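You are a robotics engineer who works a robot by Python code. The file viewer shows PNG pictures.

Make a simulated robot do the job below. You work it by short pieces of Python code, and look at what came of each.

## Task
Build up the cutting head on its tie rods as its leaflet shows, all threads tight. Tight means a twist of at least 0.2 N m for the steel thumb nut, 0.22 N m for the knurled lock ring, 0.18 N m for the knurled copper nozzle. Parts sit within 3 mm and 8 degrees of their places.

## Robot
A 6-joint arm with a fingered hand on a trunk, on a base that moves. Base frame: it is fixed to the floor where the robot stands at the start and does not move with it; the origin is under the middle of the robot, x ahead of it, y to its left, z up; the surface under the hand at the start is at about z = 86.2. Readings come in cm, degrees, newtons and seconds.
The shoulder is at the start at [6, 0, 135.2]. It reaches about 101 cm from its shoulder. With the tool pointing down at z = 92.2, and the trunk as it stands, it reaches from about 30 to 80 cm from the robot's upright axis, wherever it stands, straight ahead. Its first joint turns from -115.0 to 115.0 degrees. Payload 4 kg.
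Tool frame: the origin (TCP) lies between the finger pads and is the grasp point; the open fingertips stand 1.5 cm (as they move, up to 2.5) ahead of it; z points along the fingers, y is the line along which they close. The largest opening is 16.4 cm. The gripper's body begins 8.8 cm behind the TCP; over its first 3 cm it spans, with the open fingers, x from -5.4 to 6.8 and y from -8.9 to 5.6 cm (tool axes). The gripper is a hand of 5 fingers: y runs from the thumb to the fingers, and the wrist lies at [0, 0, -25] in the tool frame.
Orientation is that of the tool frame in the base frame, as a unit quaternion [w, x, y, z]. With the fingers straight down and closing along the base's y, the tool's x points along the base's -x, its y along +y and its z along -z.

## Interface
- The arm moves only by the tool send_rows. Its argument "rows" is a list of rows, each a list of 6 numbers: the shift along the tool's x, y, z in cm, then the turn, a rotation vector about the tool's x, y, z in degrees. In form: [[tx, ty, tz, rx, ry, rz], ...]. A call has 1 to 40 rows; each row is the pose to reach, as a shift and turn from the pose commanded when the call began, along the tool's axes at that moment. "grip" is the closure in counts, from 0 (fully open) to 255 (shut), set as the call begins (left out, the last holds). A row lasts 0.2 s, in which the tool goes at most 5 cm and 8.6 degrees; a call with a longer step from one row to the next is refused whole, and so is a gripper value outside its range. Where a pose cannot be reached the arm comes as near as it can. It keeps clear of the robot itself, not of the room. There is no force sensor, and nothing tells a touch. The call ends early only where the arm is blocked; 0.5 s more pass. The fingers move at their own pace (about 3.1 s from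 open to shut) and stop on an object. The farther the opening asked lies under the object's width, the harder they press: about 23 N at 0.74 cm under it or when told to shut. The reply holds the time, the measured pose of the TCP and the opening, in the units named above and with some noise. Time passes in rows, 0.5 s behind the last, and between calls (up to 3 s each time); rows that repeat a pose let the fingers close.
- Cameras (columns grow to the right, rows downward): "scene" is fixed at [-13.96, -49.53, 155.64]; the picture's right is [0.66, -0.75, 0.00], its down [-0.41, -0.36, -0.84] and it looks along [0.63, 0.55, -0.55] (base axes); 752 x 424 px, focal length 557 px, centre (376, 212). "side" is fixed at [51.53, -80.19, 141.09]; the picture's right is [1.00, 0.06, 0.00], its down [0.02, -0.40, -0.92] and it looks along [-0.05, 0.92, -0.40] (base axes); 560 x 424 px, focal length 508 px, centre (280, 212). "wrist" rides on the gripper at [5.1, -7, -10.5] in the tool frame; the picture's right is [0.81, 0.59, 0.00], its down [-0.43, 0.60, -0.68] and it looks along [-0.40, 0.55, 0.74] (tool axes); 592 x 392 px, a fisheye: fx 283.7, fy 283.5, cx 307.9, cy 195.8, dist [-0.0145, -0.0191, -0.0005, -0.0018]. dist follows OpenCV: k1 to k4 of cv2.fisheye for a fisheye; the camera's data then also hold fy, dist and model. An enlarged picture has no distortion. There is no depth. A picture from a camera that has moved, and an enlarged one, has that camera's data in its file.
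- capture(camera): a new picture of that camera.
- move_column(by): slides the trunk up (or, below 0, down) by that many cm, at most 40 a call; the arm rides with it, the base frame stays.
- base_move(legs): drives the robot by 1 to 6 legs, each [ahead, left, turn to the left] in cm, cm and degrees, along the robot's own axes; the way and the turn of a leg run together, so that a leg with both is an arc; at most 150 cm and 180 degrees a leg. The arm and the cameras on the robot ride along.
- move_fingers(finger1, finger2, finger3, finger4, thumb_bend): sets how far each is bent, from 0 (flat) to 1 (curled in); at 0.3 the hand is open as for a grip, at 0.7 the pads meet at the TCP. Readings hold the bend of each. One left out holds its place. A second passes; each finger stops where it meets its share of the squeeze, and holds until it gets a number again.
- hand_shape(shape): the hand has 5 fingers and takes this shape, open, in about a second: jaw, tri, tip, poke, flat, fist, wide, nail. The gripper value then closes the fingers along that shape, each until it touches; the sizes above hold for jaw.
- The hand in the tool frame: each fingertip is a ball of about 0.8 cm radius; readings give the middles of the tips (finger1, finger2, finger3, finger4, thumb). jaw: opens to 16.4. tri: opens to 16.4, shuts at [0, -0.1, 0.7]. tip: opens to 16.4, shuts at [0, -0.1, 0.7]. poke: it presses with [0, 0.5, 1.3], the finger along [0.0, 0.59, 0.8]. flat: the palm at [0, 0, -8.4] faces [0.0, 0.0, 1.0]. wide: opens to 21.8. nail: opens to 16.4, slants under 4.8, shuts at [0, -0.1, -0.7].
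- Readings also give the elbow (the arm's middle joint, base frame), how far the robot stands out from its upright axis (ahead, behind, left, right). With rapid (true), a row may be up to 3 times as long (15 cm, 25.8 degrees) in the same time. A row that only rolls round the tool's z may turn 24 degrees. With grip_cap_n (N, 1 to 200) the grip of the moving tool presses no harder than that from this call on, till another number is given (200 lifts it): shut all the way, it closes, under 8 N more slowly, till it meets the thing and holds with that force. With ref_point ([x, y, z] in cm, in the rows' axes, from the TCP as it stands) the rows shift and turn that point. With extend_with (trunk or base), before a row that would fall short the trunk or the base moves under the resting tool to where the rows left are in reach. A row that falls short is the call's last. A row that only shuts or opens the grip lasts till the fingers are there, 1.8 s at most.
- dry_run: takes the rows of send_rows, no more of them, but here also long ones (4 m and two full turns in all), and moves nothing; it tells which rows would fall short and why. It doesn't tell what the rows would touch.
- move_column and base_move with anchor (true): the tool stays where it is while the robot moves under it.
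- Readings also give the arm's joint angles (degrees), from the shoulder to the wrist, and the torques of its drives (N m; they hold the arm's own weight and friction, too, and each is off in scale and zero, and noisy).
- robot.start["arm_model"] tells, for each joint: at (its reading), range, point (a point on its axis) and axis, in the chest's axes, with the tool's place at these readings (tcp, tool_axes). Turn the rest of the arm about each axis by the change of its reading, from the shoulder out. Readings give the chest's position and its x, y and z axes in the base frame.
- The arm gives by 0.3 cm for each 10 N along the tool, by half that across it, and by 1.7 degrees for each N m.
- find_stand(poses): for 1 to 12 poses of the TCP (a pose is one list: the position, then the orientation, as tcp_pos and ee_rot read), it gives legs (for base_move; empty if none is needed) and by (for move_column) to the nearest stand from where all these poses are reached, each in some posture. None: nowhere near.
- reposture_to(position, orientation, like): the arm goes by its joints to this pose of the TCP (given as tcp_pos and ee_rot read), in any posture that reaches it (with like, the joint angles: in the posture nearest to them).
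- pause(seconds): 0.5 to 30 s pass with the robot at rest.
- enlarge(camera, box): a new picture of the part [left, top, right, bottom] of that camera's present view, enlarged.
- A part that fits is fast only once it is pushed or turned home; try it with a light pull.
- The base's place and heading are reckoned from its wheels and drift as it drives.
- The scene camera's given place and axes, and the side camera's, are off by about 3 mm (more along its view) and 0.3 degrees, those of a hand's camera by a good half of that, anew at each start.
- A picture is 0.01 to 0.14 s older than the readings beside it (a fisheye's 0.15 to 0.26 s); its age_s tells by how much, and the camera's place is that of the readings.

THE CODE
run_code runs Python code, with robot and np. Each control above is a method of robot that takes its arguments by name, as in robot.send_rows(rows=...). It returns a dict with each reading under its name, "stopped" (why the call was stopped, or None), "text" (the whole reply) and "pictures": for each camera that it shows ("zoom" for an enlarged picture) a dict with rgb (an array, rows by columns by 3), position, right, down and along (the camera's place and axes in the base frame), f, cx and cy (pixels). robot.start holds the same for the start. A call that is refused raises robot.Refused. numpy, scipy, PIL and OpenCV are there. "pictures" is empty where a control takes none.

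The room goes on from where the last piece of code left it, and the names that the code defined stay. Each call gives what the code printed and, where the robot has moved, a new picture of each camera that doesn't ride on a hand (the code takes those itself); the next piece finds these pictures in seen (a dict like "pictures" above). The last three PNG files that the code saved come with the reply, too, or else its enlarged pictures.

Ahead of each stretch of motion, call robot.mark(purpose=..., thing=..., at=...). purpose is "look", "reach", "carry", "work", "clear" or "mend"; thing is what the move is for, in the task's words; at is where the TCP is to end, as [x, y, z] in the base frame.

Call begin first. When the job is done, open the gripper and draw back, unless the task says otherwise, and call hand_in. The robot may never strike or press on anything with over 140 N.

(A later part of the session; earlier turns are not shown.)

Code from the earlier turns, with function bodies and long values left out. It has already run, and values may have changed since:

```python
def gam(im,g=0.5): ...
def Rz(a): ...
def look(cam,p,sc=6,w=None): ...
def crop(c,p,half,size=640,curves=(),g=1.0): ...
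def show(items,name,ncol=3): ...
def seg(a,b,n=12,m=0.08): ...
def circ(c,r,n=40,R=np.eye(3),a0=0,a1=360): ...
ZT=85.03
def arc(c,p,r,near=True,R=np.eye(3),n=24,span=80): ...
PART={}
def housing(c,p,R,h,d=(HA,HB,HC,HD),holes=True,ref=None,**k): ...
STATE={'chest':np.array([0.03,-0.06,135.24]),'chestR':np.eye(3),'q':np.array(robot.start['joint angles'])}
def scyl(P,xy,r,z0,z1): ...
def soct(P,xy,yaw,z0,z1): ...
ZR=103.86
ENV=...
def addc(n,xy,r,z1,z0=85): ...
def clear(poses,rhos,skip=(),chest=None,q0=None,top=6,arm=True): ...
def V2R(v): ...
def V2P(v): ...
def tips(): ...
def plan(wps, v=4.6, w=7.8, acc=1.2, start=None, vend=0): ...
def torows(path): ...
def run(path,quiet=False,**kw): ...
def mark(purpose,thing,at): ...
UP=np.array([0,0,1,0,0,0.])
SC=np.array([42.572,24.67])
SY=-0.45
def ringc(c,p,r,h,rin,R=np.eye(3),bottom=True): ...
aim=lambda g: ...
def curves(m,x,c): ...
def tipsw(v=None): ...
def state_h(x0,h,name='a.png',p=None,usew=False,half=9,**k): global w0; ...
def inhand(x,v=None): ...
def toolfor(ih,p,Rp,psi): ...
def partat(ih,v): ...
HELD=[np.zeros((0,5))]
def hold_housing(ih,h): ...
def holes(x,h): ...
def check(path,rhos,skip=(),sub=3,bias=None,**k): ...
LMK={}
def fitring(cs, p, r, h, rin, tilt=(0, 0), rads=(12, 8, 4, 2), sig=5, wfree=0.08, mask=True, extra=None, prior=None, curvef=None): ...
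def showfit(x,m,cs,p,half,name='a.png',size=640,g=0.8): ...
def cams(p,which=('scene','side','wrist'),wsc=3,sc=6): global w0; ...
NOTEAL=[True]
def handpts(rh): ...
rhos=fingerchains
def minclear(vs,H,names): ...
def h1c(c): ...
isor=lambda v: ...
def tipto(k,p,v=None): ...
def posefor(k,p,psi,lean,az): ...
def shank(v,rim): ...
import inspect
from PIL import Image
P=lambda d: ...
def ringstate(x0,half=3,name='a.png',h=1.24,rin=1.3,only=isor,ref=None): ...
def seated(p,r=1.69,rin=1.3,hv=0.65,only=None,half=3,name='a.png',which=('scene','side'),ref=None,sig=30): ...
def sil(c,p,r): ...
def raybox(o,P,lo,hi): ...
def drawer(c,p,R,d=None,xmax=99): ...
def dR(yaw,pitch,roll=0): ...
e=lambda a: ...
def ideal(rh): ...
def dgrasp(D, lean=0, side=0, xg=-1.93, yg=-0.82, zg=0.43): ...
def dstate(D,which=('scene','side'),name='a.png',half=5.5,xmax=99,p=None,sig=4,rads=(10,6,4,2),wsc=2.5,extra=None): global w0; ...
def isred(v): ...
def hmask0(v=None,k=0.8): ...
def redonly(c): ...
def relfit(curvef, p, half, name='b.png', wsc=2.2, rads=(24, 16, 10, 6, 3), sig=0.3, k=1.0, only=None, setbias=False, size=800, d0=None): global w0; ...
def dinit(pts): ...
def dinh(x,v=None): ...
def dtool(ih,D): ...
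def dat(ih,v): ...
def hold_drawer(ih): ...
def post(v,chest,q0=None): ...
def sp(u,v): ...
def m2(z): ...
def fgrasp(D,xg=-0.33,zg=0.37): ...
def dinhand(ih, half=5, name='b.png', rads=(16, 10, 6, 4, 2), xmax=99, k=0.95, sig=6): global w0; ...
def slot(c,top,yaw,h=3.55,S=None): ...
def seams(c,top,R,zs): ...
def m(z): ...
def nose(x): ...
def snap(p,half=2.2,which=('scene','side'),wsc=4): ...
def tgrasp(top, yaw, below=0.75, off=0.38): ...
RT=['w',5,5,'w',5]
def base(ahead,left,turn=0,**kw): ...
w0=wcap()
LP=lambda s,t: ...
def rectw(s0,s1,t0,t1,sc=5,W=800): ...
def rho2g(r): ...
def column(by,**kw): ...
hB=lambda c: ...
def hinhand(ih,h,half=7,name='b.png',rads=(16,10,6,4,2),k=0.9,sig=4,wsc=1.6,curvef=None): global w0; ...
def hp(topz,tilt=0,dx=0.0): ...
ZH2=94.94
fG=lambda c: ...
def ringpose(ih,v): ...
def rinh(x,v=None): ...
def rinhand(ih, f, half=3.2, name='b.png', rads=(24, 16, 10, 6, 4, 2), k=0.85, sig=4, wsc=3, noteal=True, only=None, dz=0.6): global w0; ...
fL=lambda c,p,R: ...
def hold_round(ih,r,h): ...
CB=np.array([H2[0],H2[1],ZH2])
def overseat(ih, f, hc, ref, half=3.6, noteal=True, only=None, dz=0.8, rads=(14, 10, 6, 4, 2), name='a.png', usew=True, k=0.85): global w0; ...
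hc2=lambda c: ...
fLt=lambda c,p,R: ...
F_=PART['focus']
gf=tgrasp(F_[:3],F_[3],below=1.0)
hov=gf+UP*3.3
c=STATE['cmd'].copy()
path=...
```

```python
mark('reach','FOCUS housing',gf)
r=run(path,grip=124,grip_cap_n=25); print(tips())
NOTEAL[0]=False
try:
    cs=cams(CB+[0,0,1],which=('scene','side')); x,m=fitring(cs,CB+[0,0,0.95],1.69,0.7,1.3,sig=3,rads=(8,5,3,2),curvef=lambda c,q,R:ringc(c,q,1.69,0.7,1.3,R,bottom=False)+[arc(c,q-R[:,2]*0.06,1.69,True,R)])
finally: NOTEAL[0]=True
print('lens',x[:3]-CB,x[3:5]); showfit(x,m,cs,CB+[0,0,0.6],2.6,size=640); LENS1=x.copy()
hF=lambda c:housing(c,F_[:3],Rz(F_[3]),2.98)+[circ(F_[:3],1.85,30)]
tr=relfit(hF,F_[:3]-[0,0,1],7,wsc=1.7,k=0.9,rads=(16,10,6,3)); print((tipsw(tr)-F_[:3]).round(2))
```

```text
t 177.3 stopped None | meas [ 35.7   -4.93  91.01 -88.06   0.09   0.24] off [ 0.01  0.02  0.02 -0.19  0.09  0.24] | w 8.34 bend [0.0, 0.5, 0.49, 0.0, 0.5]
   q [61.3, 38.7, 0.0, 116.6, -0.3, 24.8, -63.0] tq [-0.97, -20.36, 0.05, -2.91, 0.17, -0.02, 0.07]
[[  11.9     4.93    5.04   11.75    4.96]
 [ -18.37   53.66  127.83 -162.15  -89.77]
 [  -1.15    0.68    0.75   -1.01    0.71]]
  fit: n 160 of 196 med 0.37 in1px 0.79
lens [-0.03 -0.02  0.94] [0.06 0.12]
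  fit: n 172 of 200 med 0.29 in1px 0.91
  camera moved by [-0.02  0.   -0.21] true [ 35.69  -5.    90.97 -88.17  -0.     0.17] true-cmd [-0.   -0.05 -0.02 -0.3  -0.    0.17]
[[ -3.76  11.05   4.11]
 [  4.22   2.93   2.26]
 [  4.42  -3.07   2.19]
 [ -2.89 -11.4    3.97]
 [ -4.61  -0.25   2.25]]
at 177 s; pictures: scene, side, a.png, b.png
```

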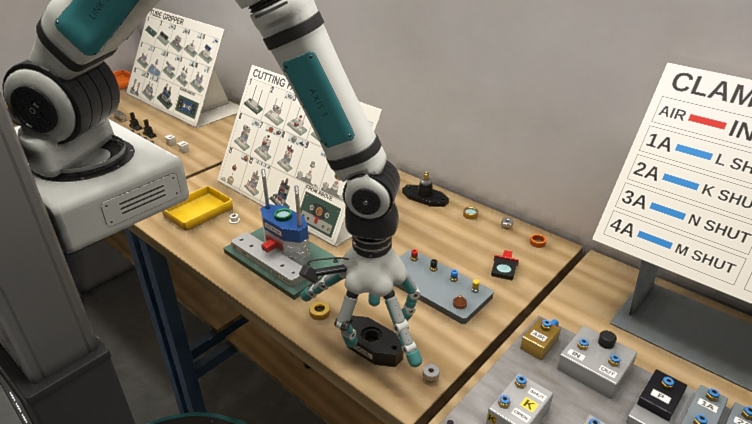

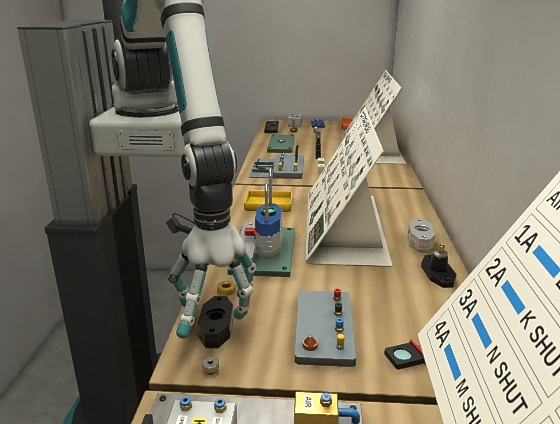

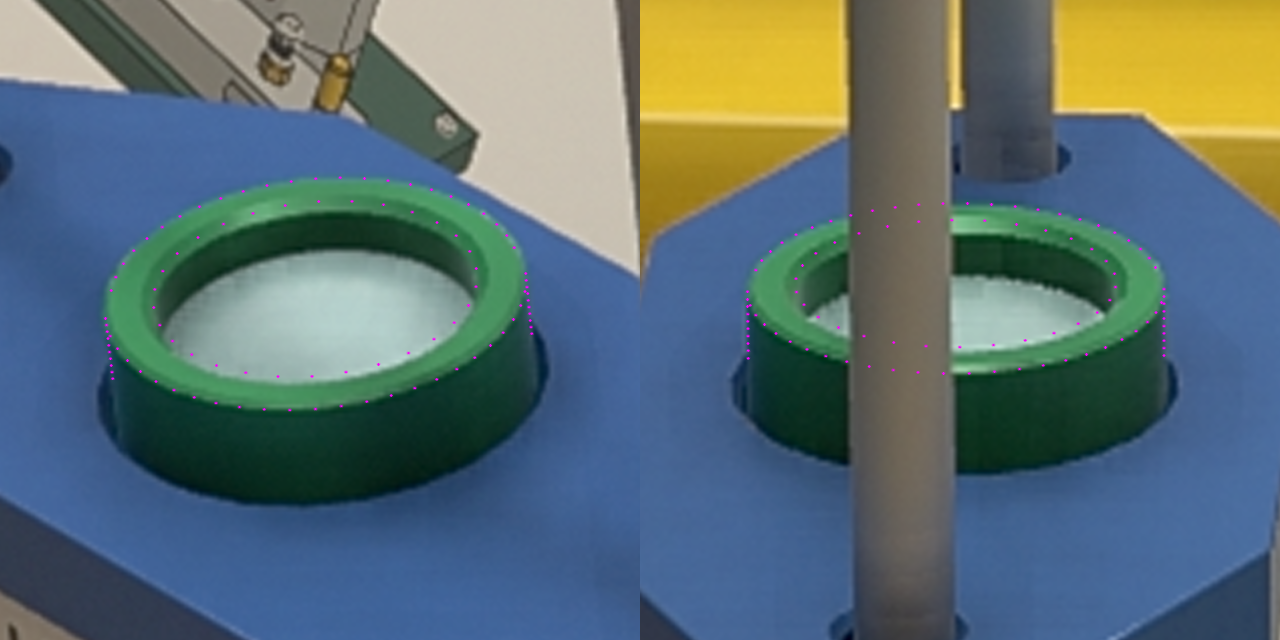

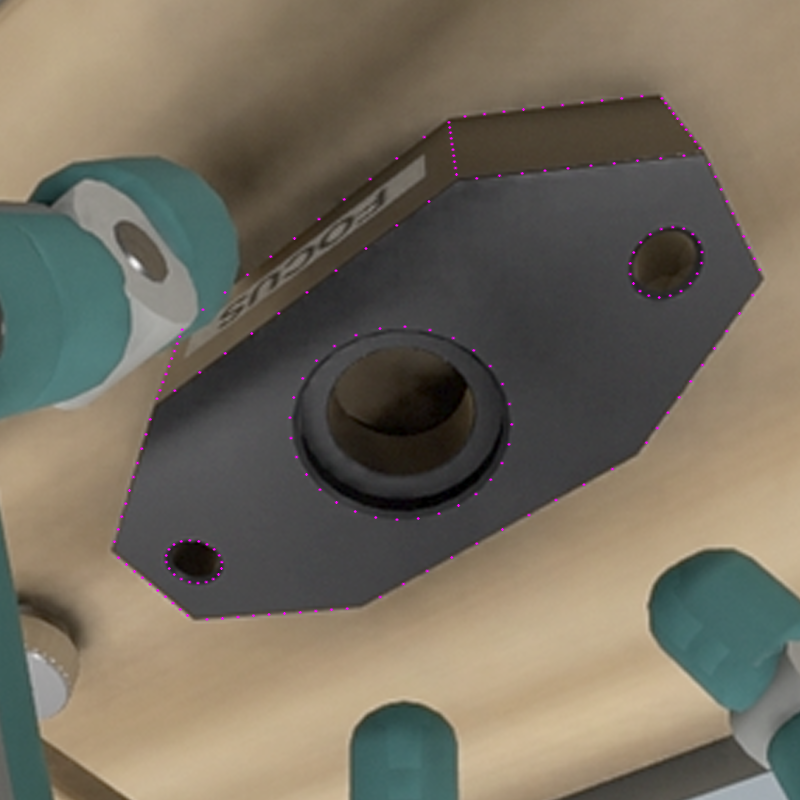

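```python
STATE['bias']=np.array([0.0,-0.05,0.0,-0.2,0,0.])
r=run(plan([(aim(gf+UP*1.8),0.8,1.3),(aim(gf),0,1.0)],acc=0.7))
r=run([STATE['cmd']],grip=200,grip_cap_n=12); print(tips())
c=STATE['cmd'].copy(); mark('carry','FOCUS housing',[SC[0]+0.5,SC[1],97.6])
r=run(plan([(c+[0,0,3.5,0,0,0],0,1.4)],acc=0.6)); print(tips())
ih=hinhand(inhand(np.r_[F_[:4],0,0],gf),2.98); ENV.pop('focus'); hold_housing(ih,2.98)
STATE['bias']=np.array([0,0.16,0.0,0,0,0.])
GO=np.r_[SC[0]+0.0,SC[1]]
hv=toolfor(ih,[GO[0]+0.06,GO[1],ZR+0.6+2.98],Rz(SY),-90); print(hv)
path=plan([(np.r_[36.5,-3,100,-88,0,0],6),(np.r_[41.5,11,110,-90,0,0],5),(aim(hv+UP*2.6),2.2),(aim(hv),0,1.3)],v=4.2,acc=0.9)
check(path,rhos(),top=4)
```

```text
t 178.8 stopped None | meas [ 35.89  -4.78  87.7  -87.73   0.     0.16] off [ 0.17  0.04 -0.02 -0.07  0.    0.16] | w 8.34 bend [0.0, 0.5, 0.49, 0.0, 0.5]
   q [61.1, 43.6, 0.0, 115.1, -0.4, 21.5, -63.2] tq [-0.32, -21.32, 0.16, -2.52, 0.16, 0.0, 0.0]
t 180.3 stopped None | meas [ 35.85  -4.76  87.67 -87.73   0.01   0.32] off [ 0.13  0.06 -0.05 -0.07  0.01  0.32] | w 5.69 bend [0.14, 0.56, 0.56, 0.15, 0.56]
   q [61.1, 43.6, 0.0, 115.2, -0.5, 21.5, -63.1] tq [-0.54, -21.8, 0.07, -3.03, 0.08, 0.06, 0.03]
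[[  10.86    3.66    3.63   10.68    3.72]
 [ -17.8    55.79  124.44 -162.11  -90.15]
 [  -0.25    0.71    0.74   -0.17    0.79]]
t 181.7 stopped None | meas [ 35.63  -4.77  91.27 -87.73   0.     0.16] off [-0.09  0.05  0.05 -0.07  0.    0.16] | w 5.66 bend [0.2, 0.56, 0.56, 0.21, 0.56]
   q [61.2, 38.3, 0.0, 116.8, -0.3, 24.9, -63.4] tq [-0.12, -21.5, 0.29, -3.47, 0.17, -0.03, 0.0]
[[  10.06    3.66    3.63    9.81    3.72]
 [ -17.53   55.79  124.44 -161.64  -90.15]
 [   0.2     0.71    0.74    0.46    0.79]]
  fit: n 132 of 200 med 0.26 in1px 0.89
  tips on part [[-2.67, 9.75, -0.52], [3.44, 2.27, -1.11], [3.43, -1.84, -1.15], [-2.6, -9.15, -0.84], [-3.29, 0.15, -1.14]] 
  in an upright hand: [-0.44 -0.18  0.38 -0.41 -0.17 -0.52]
[ 43.07  24.85 107.06 -90.04   0.17   0.52]
 rows 15 | every row is in reach
 clear: [(1.26, 'rod1', 'held', 45), (1.26, 'rod2', 'held', 45), (3.54, 'table', 'held', 0), (3.95, 'nut1', 'f4', 0)]
 q end [ 19.  -1.   0. 143.  -0.  39. -19.] min [ 19.  -5.   0. 117.  -0.  25. -63.] max [ 61.  38.   0. 143.  -0.  44. -19.] ik err 0.00
at 182 s; pictures: scene, side, b.png
```

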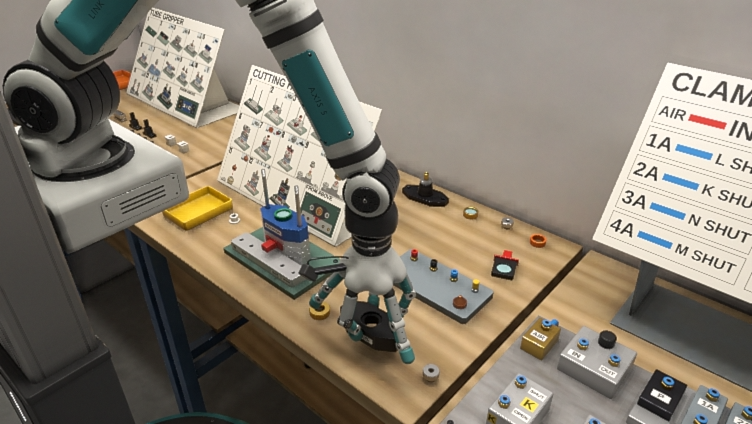

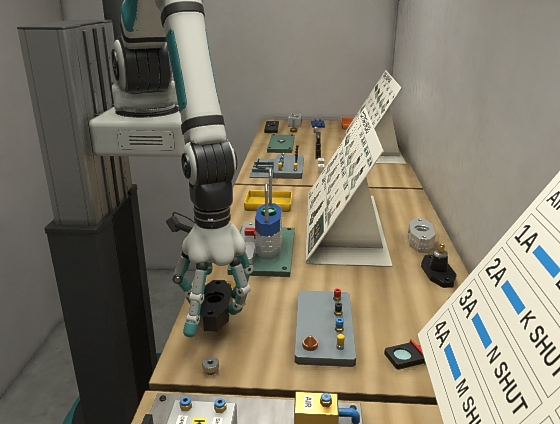

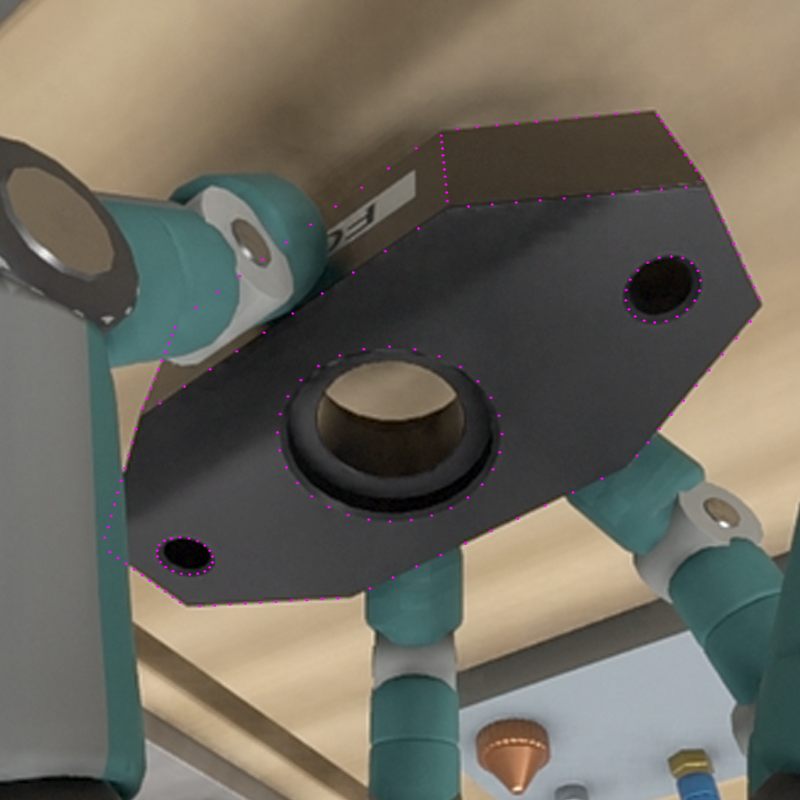

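```python
r=run(path); print(tips())
ih=hinhand(ih,2.98,name=None,rads=(10,6,4,2))
x=state_h(partat(ih,STATE['cmd']+STATE['bias']),2.98,rads=(14,10,6,4,2)); print(holes(x,2.98))
```

```text
t 185.7 stopped None | meas [ 43.08  24.76 106.91 -89.84  -0.08   0.41] off [ 0.01  0.07 -0.15  0.21 -0.25 -0.11] | w 5.68 bend [0.2, 0.56, 0.56, 0.21, 0.56]
   q [19.7, -1.2, 0.0, 143.2, -0.1, 38.5, -19.8] tq [-0.47, -10.02, -0.08, -5.16, 0.28, 0.1, -0.02]
[[  10.06    3.6     3.63   10.03    3.72]
 [ -17.53   54.15  124.44 -161.82  -90.15]
 [   0.2     0.67    0.72    0.25    0.79]]
  fit: n 131 of 200 med 0.34 in1px 0.82
  tips on part [[-2.61, 9.75, -0.51], [3.37, 2.3, -1.09], [3.46, -1.86, -1.15], [-2.61, -9.37, -0.61], [-3.26, 0.15, -1.12]] 
  in an upright hand: [-0.48 -0.17  0.38 -0.3  -0.16 -0.81]
  fit: n 233 of 440 med 0.37 in1px 0.85
part [ 42.55  24.65 107.34   0.03  -0.2   -0.01]
[[-2.51  9.79 -0.39]
 [ 3.43  2.31 -0.96]
 [ 3.49 -1.85 -1.04]
 [-2.63 -9.33 -0.56]
 [-3.22  0.2  -1.03]]
[array([ 0.02, -0.03,  0.51]), array([-0.06, -0.03,  0.48])]
at 186 s; pictures: scene, side, a.png
```

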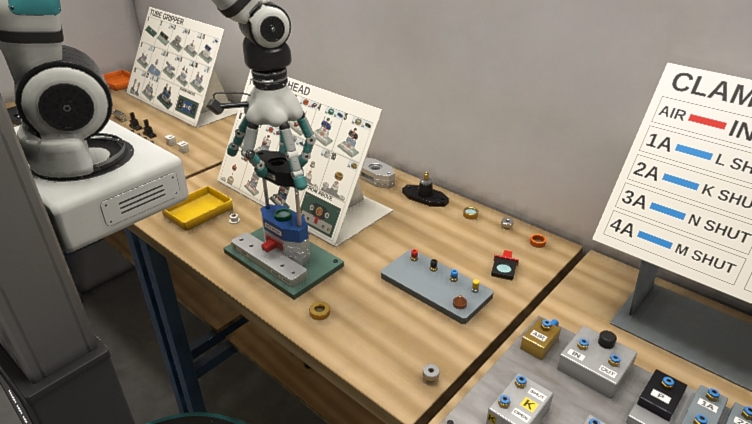

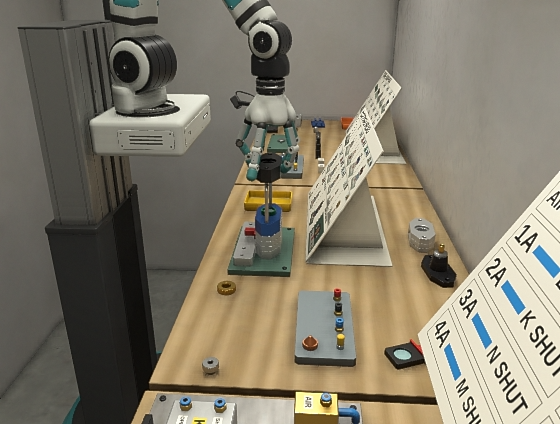

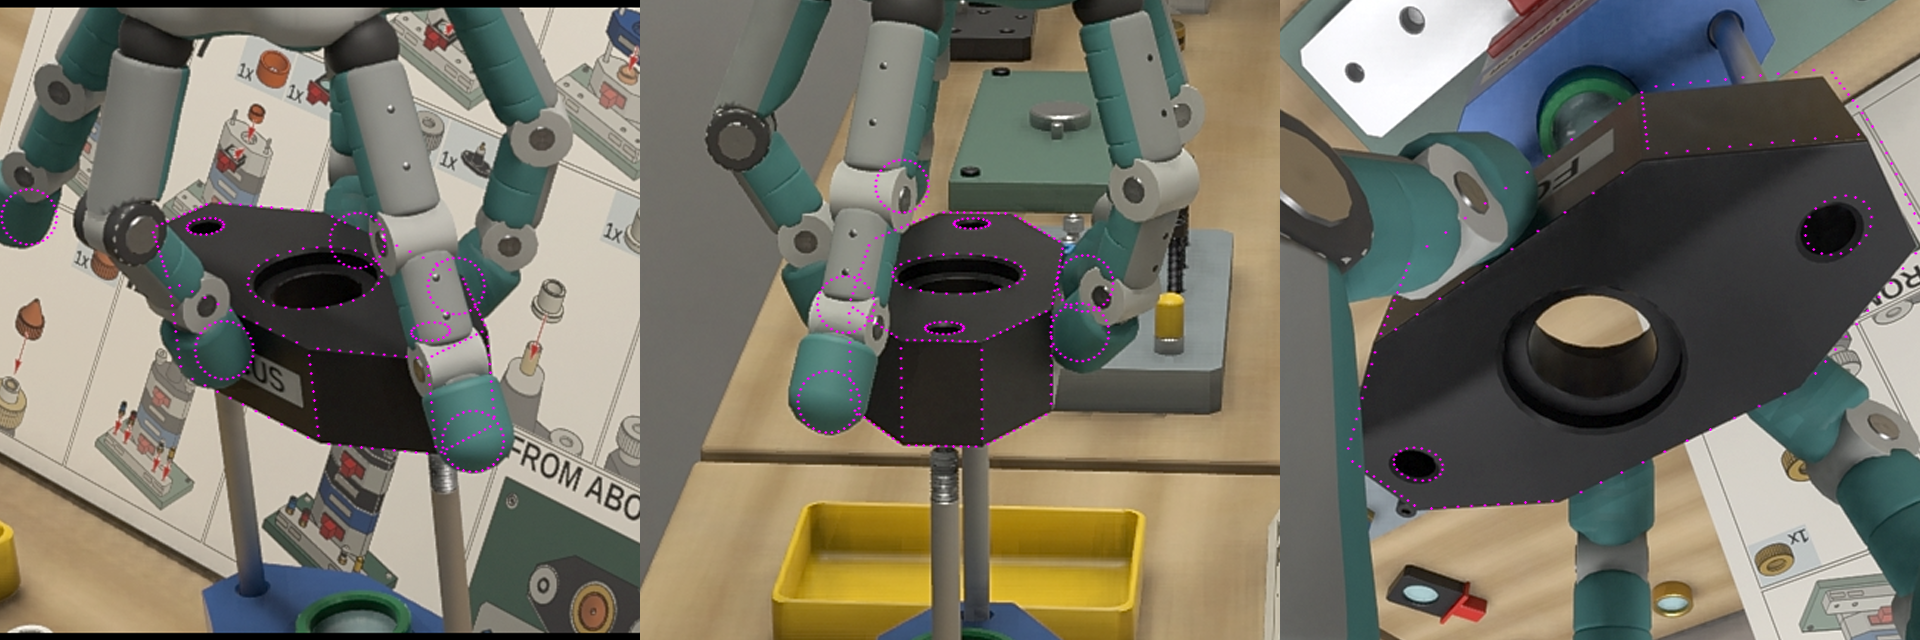

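```python
c=STATE['cmd'].copy()
r=run(plan([(c+[0.02,0.01,-1.2,-0.35,0,0],0,0.35)],acc=0.3)); print(tips())
x=state_h(x+[0,0,-1.2,-0.3,0,0],2.98,rads=(10,6,4,2)); print(holes(x,2.98))
```

```text
t 187.0 stopped None | meas [ 43.18  24.66 105.94 -90.49  -0.08   0.57] off [ 0.09 -0.04  0.08 -0.09 -0.25  0.05] | w 5.63 bend [0.2, 0.56, 0.56, 0.21, 0.56]
   q [19.7, 0.5, 0.0, 143.5, -0.2, 36.4, -19.3] tq [-0.02, -10.92, 0.49, -4.31, 0.37, 0.01, -0.05]
[[  10.06    3.6     3.63   10.03    3.72]
 [ -17.53   54.15  124.44 -161.82  -90.15]
 [   0.2     0.67    0.72    0.25    0.79]]
  fit: n 235 of 440 med 0.36 in1px 0.88
part [ 42.55  24.61 106.16  -0.51   0.5    0.12]
[[-2.52  9.84 -0.54]
 [ 3.45  2.37 -1.01]
 [ 3.52 -1.79 -1.03]
 [-2.58 -9.28 -0.48]
 [-3.19  0.23 -1.07]]
[array([-0.04, -0.04, -0.72]), array([-0.02, -0.04, -0.63])]
at 187 s; pictures: scene, side, a.png
```

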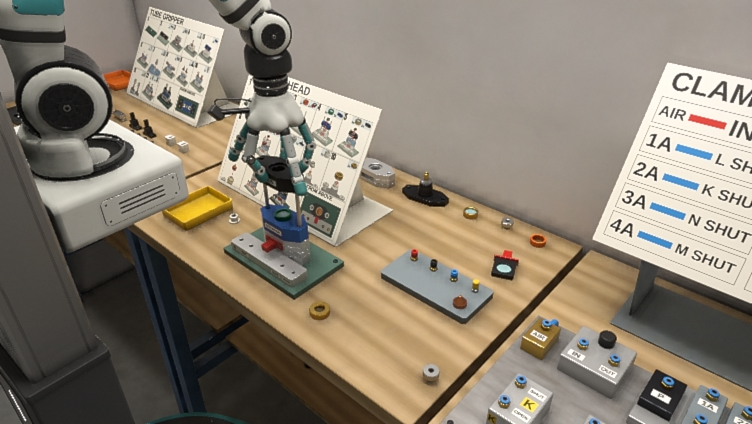

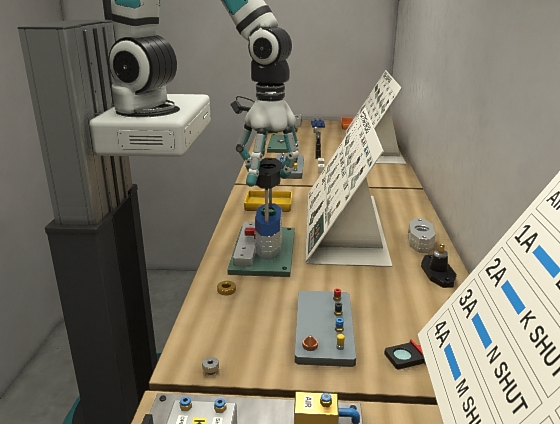

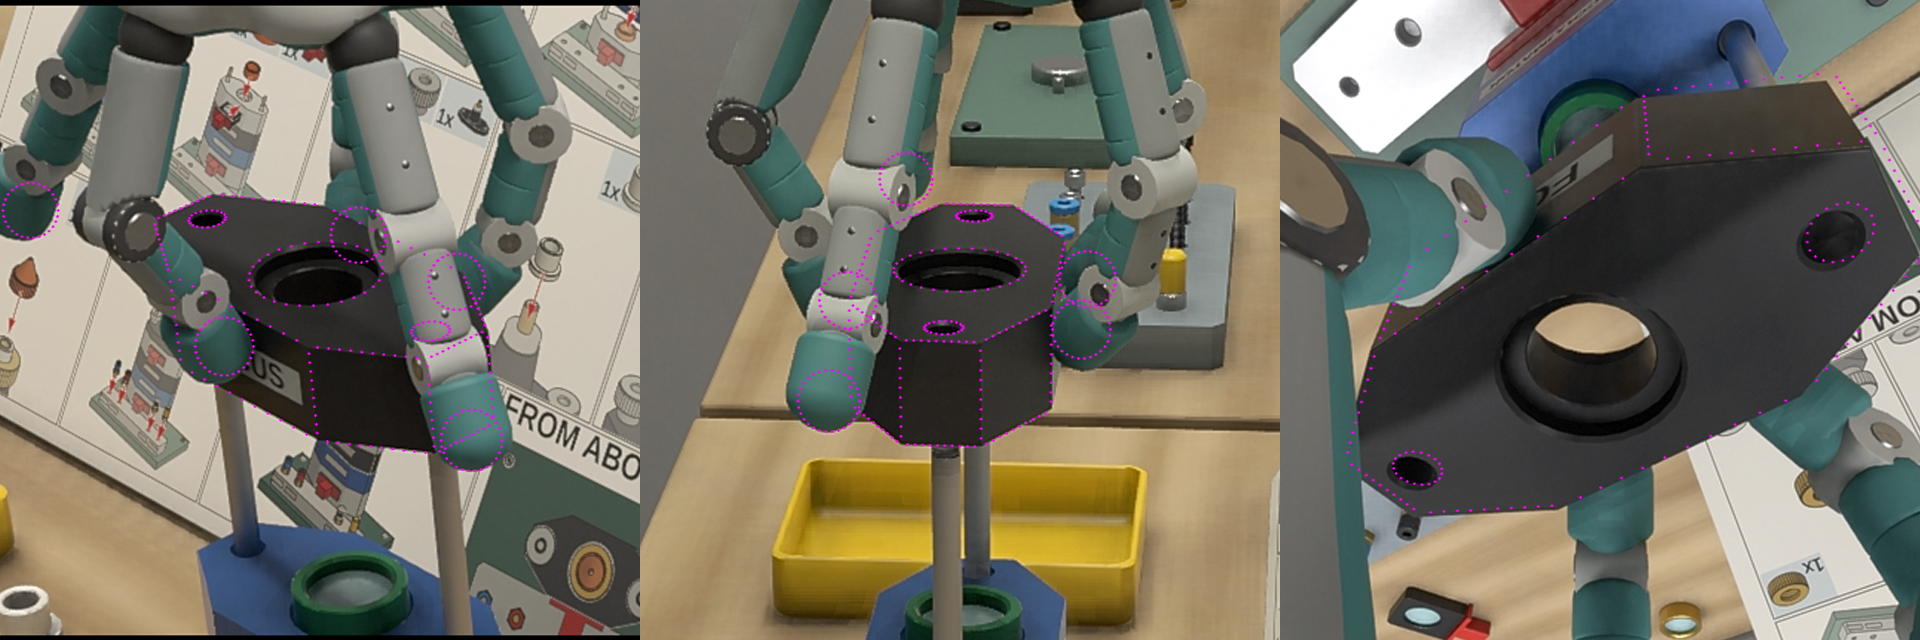

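```python
ih=inhand(x); HELD[0]=np.zeros((0,5)); H=handpts(rhos())
print(minclear([hp(97.9,-0.6)],H[H[:,4]<5],['rod1','rod2']))
path=plan([(aim(hp(99.4,-0.5)),0.5,1.2),(aim(hp(97.85,-0.5)),0,0.4)],acc=0.5)
r=run(path); print(tips())
x=state_h(np.r_[GO,97.92,SY,0,0],2.98,rads=(12,8,6,4,2),name='a.png',p=np.r_[GO,99],half=7.5)
```

```text
(0.49, 'rod1', 'f4')
t 189.4 stopped None | meas [ 43.3   24.89  97.78 -90.49  -0.4   -0.08] off [ 0.2   0.13  0.23 -0.15 -0.07  0.03] | w 5.52 bend [0.2, 0.57, 0.57, 0.21, 0.56]
   q [19.4, 14.9, 0.0, 144.3, -0.8, 20.3, -18.3] tq [-0.93, -11.51, -0.09, -2.15, 0.16, -0.03, 0.03]
[[  10.06    3.49    3.51   10.03    3.57]
 [ -17.53   51.29  128.18 -161.82  -89.04]
 [   0.2     0.64    0.74    0.25    0.7 ]]
  fit: n 205 of 440 med 0.48 in1px 0.85
part [42.59 24.68 97.96 -0.39  0.03  0.03]
[[-2.53  9.83 -0.68]
 [ 3.23  2.42 -1.06]
 [ 3.27 -1.93 -1.13]
 [-2.61 -9.29 -0.61]
 [-3.06  0.29 -1.12]]
at 189 s; pictures: scene, side, a.png
```

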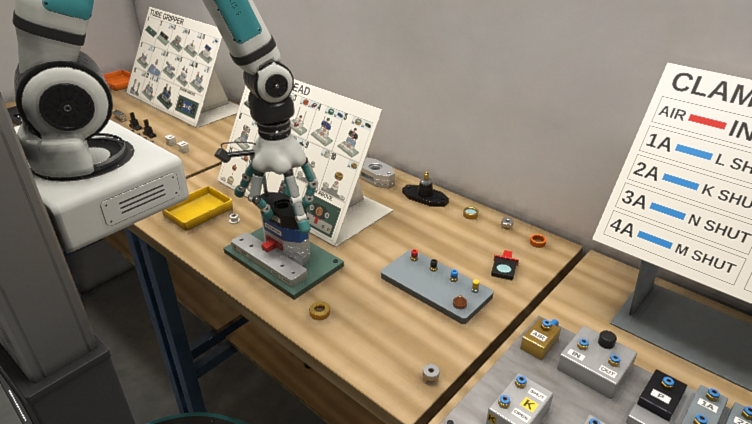

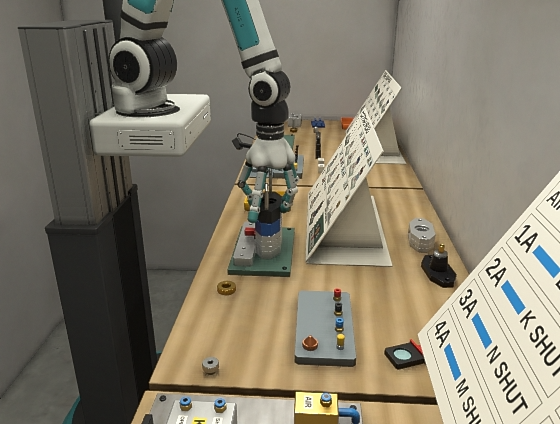

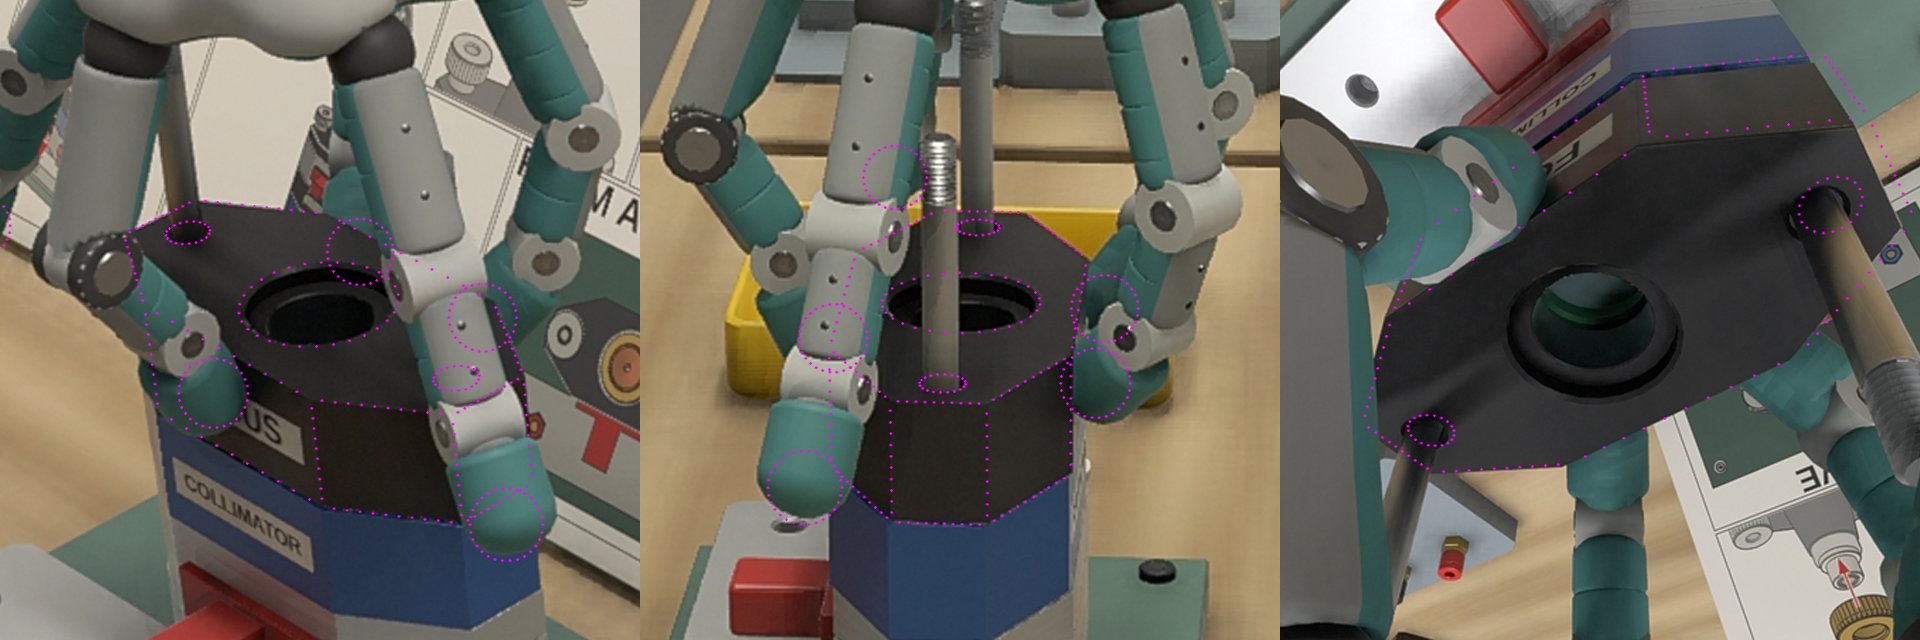

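```python
mark('clear','FOCUS housing',STATE['cmd']+UP*8)
r=run([STATE['cmd']],grip=128); print(tips())
H3=x.copy(); ZH3=97.96; ENV.pop('lens1'); ENV['stack']=lambda P:soct(P,SC+np.array([0.02,0]),SY,86,ZH3)
G2=PART['gold']; print(G2)
for psi in (-90,-100,-110):
    gg=np.r_[G2[0],G2[1],ZT+1.15+0.7,psi,0,0]
    clear([V2P(gg+UP*z) for z in (0,3,8)],[10,3.2,3.2,10,3.2],q0=np.array([25,80,0,30,0,70,-25.]),top=5)
print(robot.dry_run(rows=torows(np.array([gg+UP*8,gg])))['text'].split('\nfingertips')[0])
```

```text
t 191.1 stopped None | meas [ 42.97  24.84  97.5  -90.49  -0.4   -0.08] off [-0.13  0.08 -0.05 -0.15 -0.07  0.03] | w 8.05 bend [0.0, 0.5, 0.5, 0.0, 0.51]
   q [19.3, 15.2, 0.0, 144.4, -0.7, 19.9, -18.3] tq [-0.14, -12.24, 0.17, -2.87, 0.16, 0.05, -0.05]
[[  11.63    4.89    4.97   11.58    4.9 ]
 [ -18.03   53.22  125.26 -161.83  -89.88]
 [  -0.99    0.71    0.71   -0.86    0.64]]
[80.22  4.58  1.68 85.03 86.51  1.39]
 clear: [(-0.51, 'cap', 'f1', 0), (0.27, 'gold', 'f2', 0), (0.34, 'table', 'f1', 0), (0.6, 'wall', 'f3', 0), (1.47, 'neck', 'f1', 1)]
 q end [ 25.  72.   0.  43.   0.  65. -25.] min [ 25.  72.   0.  36.   0.  62. -25.] max [ 25.  82.   0.  43.   0.  65. -25.] ik err 0.00
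 clear: [(-0.92, 'cap', 'f1', 0), (0.1, 'wall', 'f2', 2), (0.31, 'neck', 'f1', 1), (0.34, 'gold', 'f2', 0), (0.34, 'table', 'f1', 0)]
 q end [ 25.  72.   0.  43.   0.  65. -15.] min [ 25.  72.   0.  36.   0.  62. -15.] max [ 25.  82.   0.  43.   0.  65. -15.] ik err 0.00
 clear: [(-0.92, 'cap', 'f1', 0), (-0.31, 'wall', 'palm', 2), (0.15, 'neck', 'f1', 1), (0.34, 'table', 'f1', 0), (0.42, 'gold', 'f2', 0)]
 q end [25. 72.  0. 43.  0. 65. -5.] min [25. 72.  0. 36.  0. 62. -5.] max [25. 82.  0. 43.  0. 65. -5.] ik err 0.00
every row is in reach
at 191 s; pictures: scene, side
```

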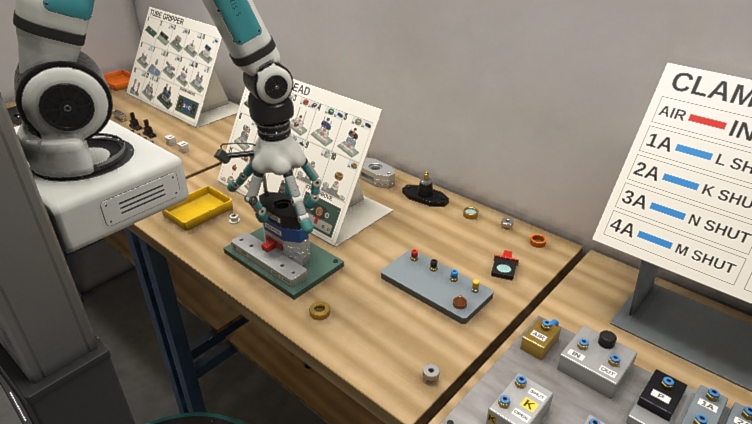

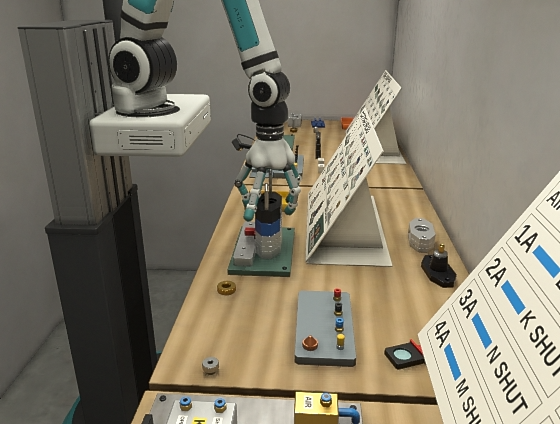

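```python
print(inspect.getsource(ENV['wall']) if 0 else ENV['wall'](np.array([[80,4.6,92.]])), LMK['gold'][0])
cs=cams([80.3,4.6,85.8],which=('scene','side'))
x,m=fitring(cs,np.array([80.3,4.62,86.45]),1.69,1.40,1.4,sig=0.05,rads=(8,5,3,2),mask=False); print(x[:5]); GD=x[:3].copy()
M=m(x)
wl=lambda c:[seg([86.95+0.009*y0,y0,85.04],[86.95+0.009*y1,y1,85.04],25) for y0,y1 in ((-15,25),)]+[seg([86.5,-15,85.04],[86.5,25,85.04],25)]
cs2=[look(k,[84,6,85.5],sc=4) for k in ('scene','side')]
show([crop(c,GD-[0,0,0.7],3,640,curves=curves(m,x,c),g=0.8) for c in cs]+[crop(c,[84,6,85.5],7,640,curves=wl(c),g=0.8) for c in cs2],'a.png',ncol=2)
```

```text
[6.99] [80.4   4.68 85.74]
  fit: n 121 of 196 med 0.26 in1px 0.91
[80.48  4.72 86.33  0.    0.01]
at 191 s; pictures: a.png
```

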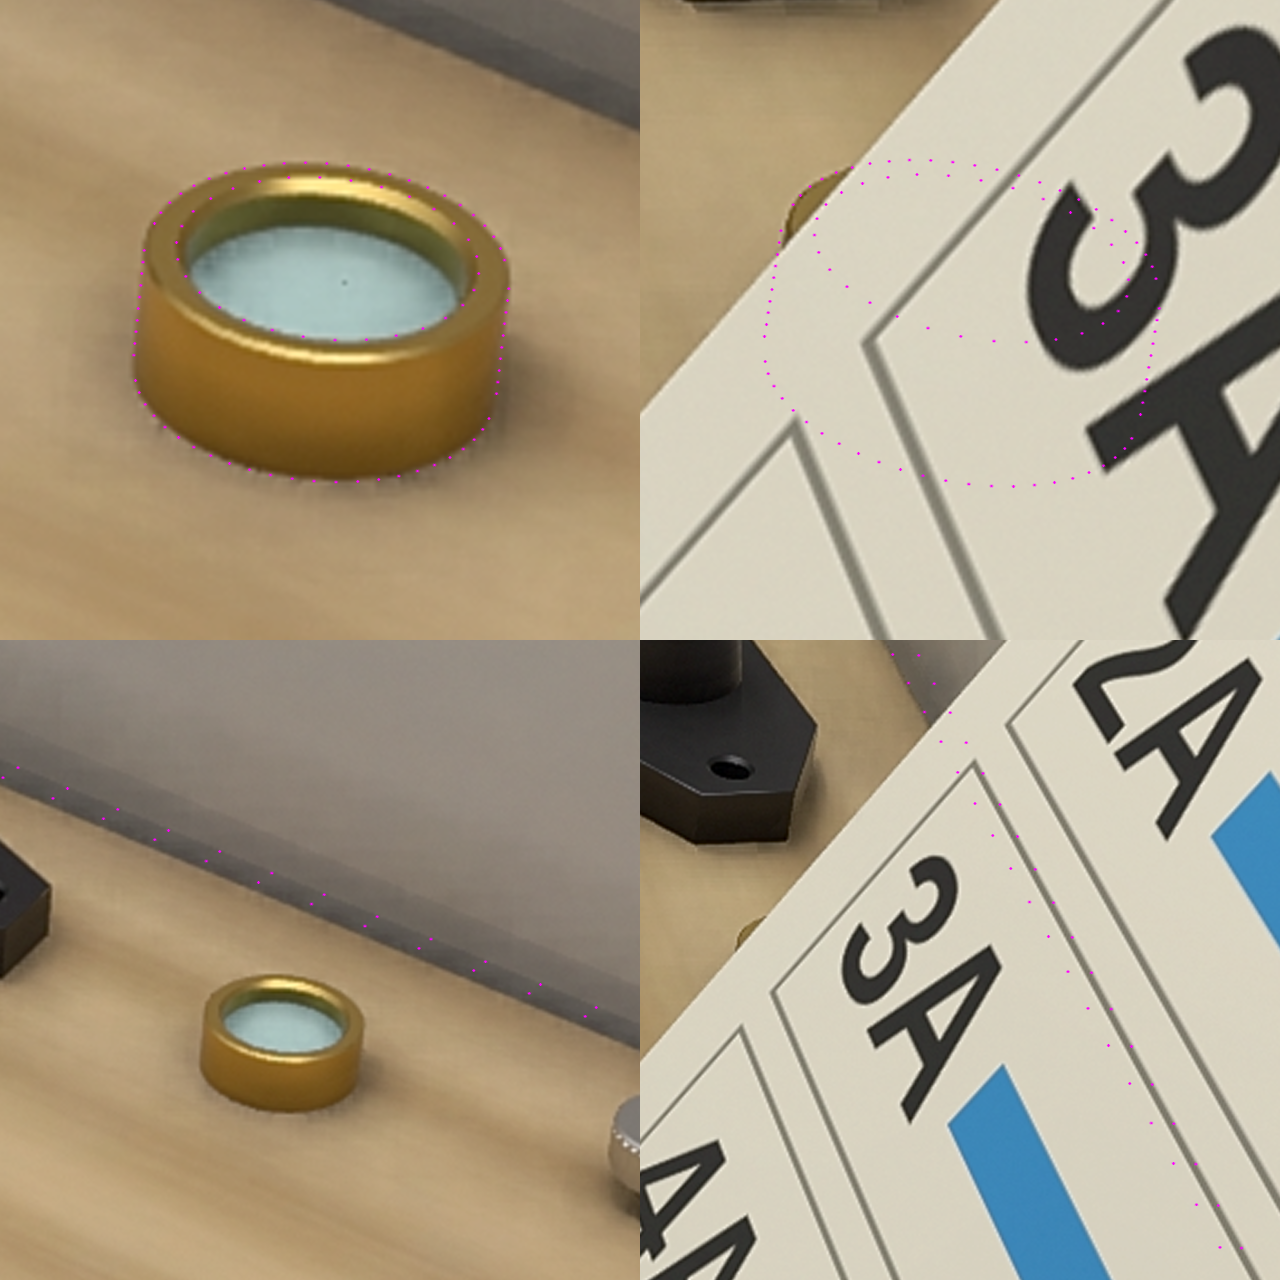

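```python
GD=np.array([80.42,4.68,86.44]); addc('gold',GD[:2],1.69,86.44)
def rgrasp(top,h,zc,psi=-90,lean=0,az=180):
    # tri grip on a round part: tips' middles zc above its foot
    a=np.radians(az-psi); v=np.r_[0,0,0,psi,lean*np.cos(a),lean*np.sin(a)]; v[:3]=np.array(top[:3])+[0,0,zc-h]-V2R(v)@[0,0,0.7]; return v
gg=rgrasp(GD,1.4,1.12,-88,3); hov=gg+[-0.5,0,2.6,0,0,0]; print(gg)
STATE['bias']=np.array([0.05,0.1,0.0,0,0,0.])
c=STATE['cmd'].copy()
path=plan([(c+[0,0,3.5,0,0,0],2,2.5),(np.r_[43,22,106.5,-90,0,0],4),(np.r_[48,3,103,-90,0,0],9),(aim(gg+[-5,-1.5,7,0,0,0]),6),(aim(hov),0,2.2)],acc=1.0)
check(path,['w',4.9,4.9,'w',4.9],top=6)
clear([V2P(gg+UP*z) for z in (0,1)],['w',3.0,3.0,'w',3.0],q0=np.array([25,80,0,30,0,70,-25.]),top=5)
```

```text
[ 80.38   4.68  86.86 -88.    -0.1   -3.  ]
 rows 18 | every row is in reach
 clear: [(0.32, 'wall', 'f3', 54), (0.53, 'rod1', 'f1', 22), (0.74, 'stack', 'thumb', 0), (1.08, 'rod2', 'f1', 0), (1.64, 'neck', 'f1', 54), (2.66, 'table', 'thumb', 54)]
 q end [ 25.  74.   0.  48.   2.  56. -28.] min [ 19.   3.   0.  48.  -1.  20. -40.] max [ 40.  74.   0. 144.   2.  56. -18.] ik err 0.00
 clear: [(0.16, 'table', 'thumb', 0), (0.51, 'gold', 'thumb', 0), (0.65, 'wall', 'f3', 0), (0.98, 'cap', 'f1', 0), (1.2, 'neck', 'f1', 0)]
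 q end [ 25.  77.   0.  44.   2.  56. -28.] min [ 25.  77.   0.  43.   2.  56. -28.] max [ 25.  78.   0.  44.   2.  56. -28.] ik err 0.00
at 191 s; pictures: scene, side
```

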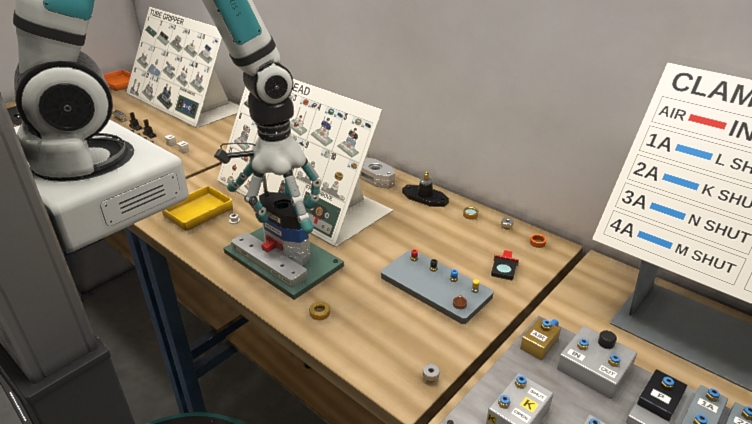

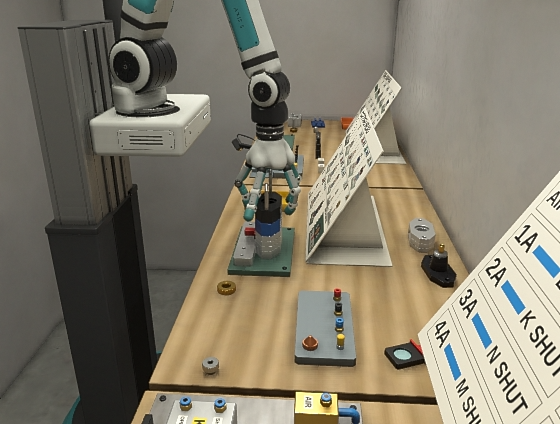

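```python
hov=gg+[-1.5,0,3.0,0,0,0]
path=plan([(c+[0,0,3.5,0,0,0],2,2.5),(np.r_[43,22,107,-90,0,0],4),(np.r_[44,3,106,-90,0,0],8),(aim(gg+[-6,-1.5,7,0,0,0]),6),(aim(hov),0,2.2)],acc=1.0)
check(path,['w',4.9,4.9,'w',4.9],top=5)
mark('reach','gold lens',gg)
r=run(path,grip_cap_n=25)
fGd=lambda c:ringc(c,GD,1.69,1.40,1.4)
tr=relfit(fGd,GD-[0,0,0.7],3.2,wsc=3,k=0.9,name='a.png'); print((tipsw(tr)-GD).round(2))
Image.fromarray(gam(w0['rgb'],0.8)).resize((1184,784),Image.LANCZOS).save('b.png')
```

```text
rows 19 | every row is in reach
 clear: [(0.74, 'stack', 'thumb', 0), (0.98, 'rod1', 'f4', 0), (1.08, 'rod2', 'f1', 0), (1.32, 'wall', 'f3', 57), (2.55, 'neck', 'f1', 57)]
 q end [ 26.  71.   0.  52.   2.  54. -29.] min [ 19.   2.   0.  52.  -1.  20. -43.] max [ 43.  71.   0. 144.   2.  54. -18.] ik err 0.00
t 196.1 stopped None | meas [ 78.96   4.65  89.86 -88.13   0.03  -2.84] off [ 0.13  0.07  0.   -0.13  0.14  0.16] | w 8.03 bend [0.0, 0.5, 0.5, 0.0, 0.51]
   q [25.5, 70.9, 0.0, 52.5, 1.6, 54.0, -28.4] tq [-0.13, -29.28, 0.28, -5.58, 0.15, -0.09, 0.01]
  fit: n 62 of 98 med 1.49 in1px 0.35
  camera moved by [-0.51  0.61  1.26] true [ 78.4    5.14  91.16 -88.15  -0.11  -2.78] true-cmd [-0.43  0.56  1.31 -0.15 -0.    0.22]
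[[ -6.22  11.62   5.61]
 [  1.84   3.52   4.2 ]
 [  2.16  -2.27   4.22]
 [ -5.31 -10.65   5.43]
 [ -6.88   0.32   3.85]]
at 196 s; pictures: scene, side, a.png, b.png
```

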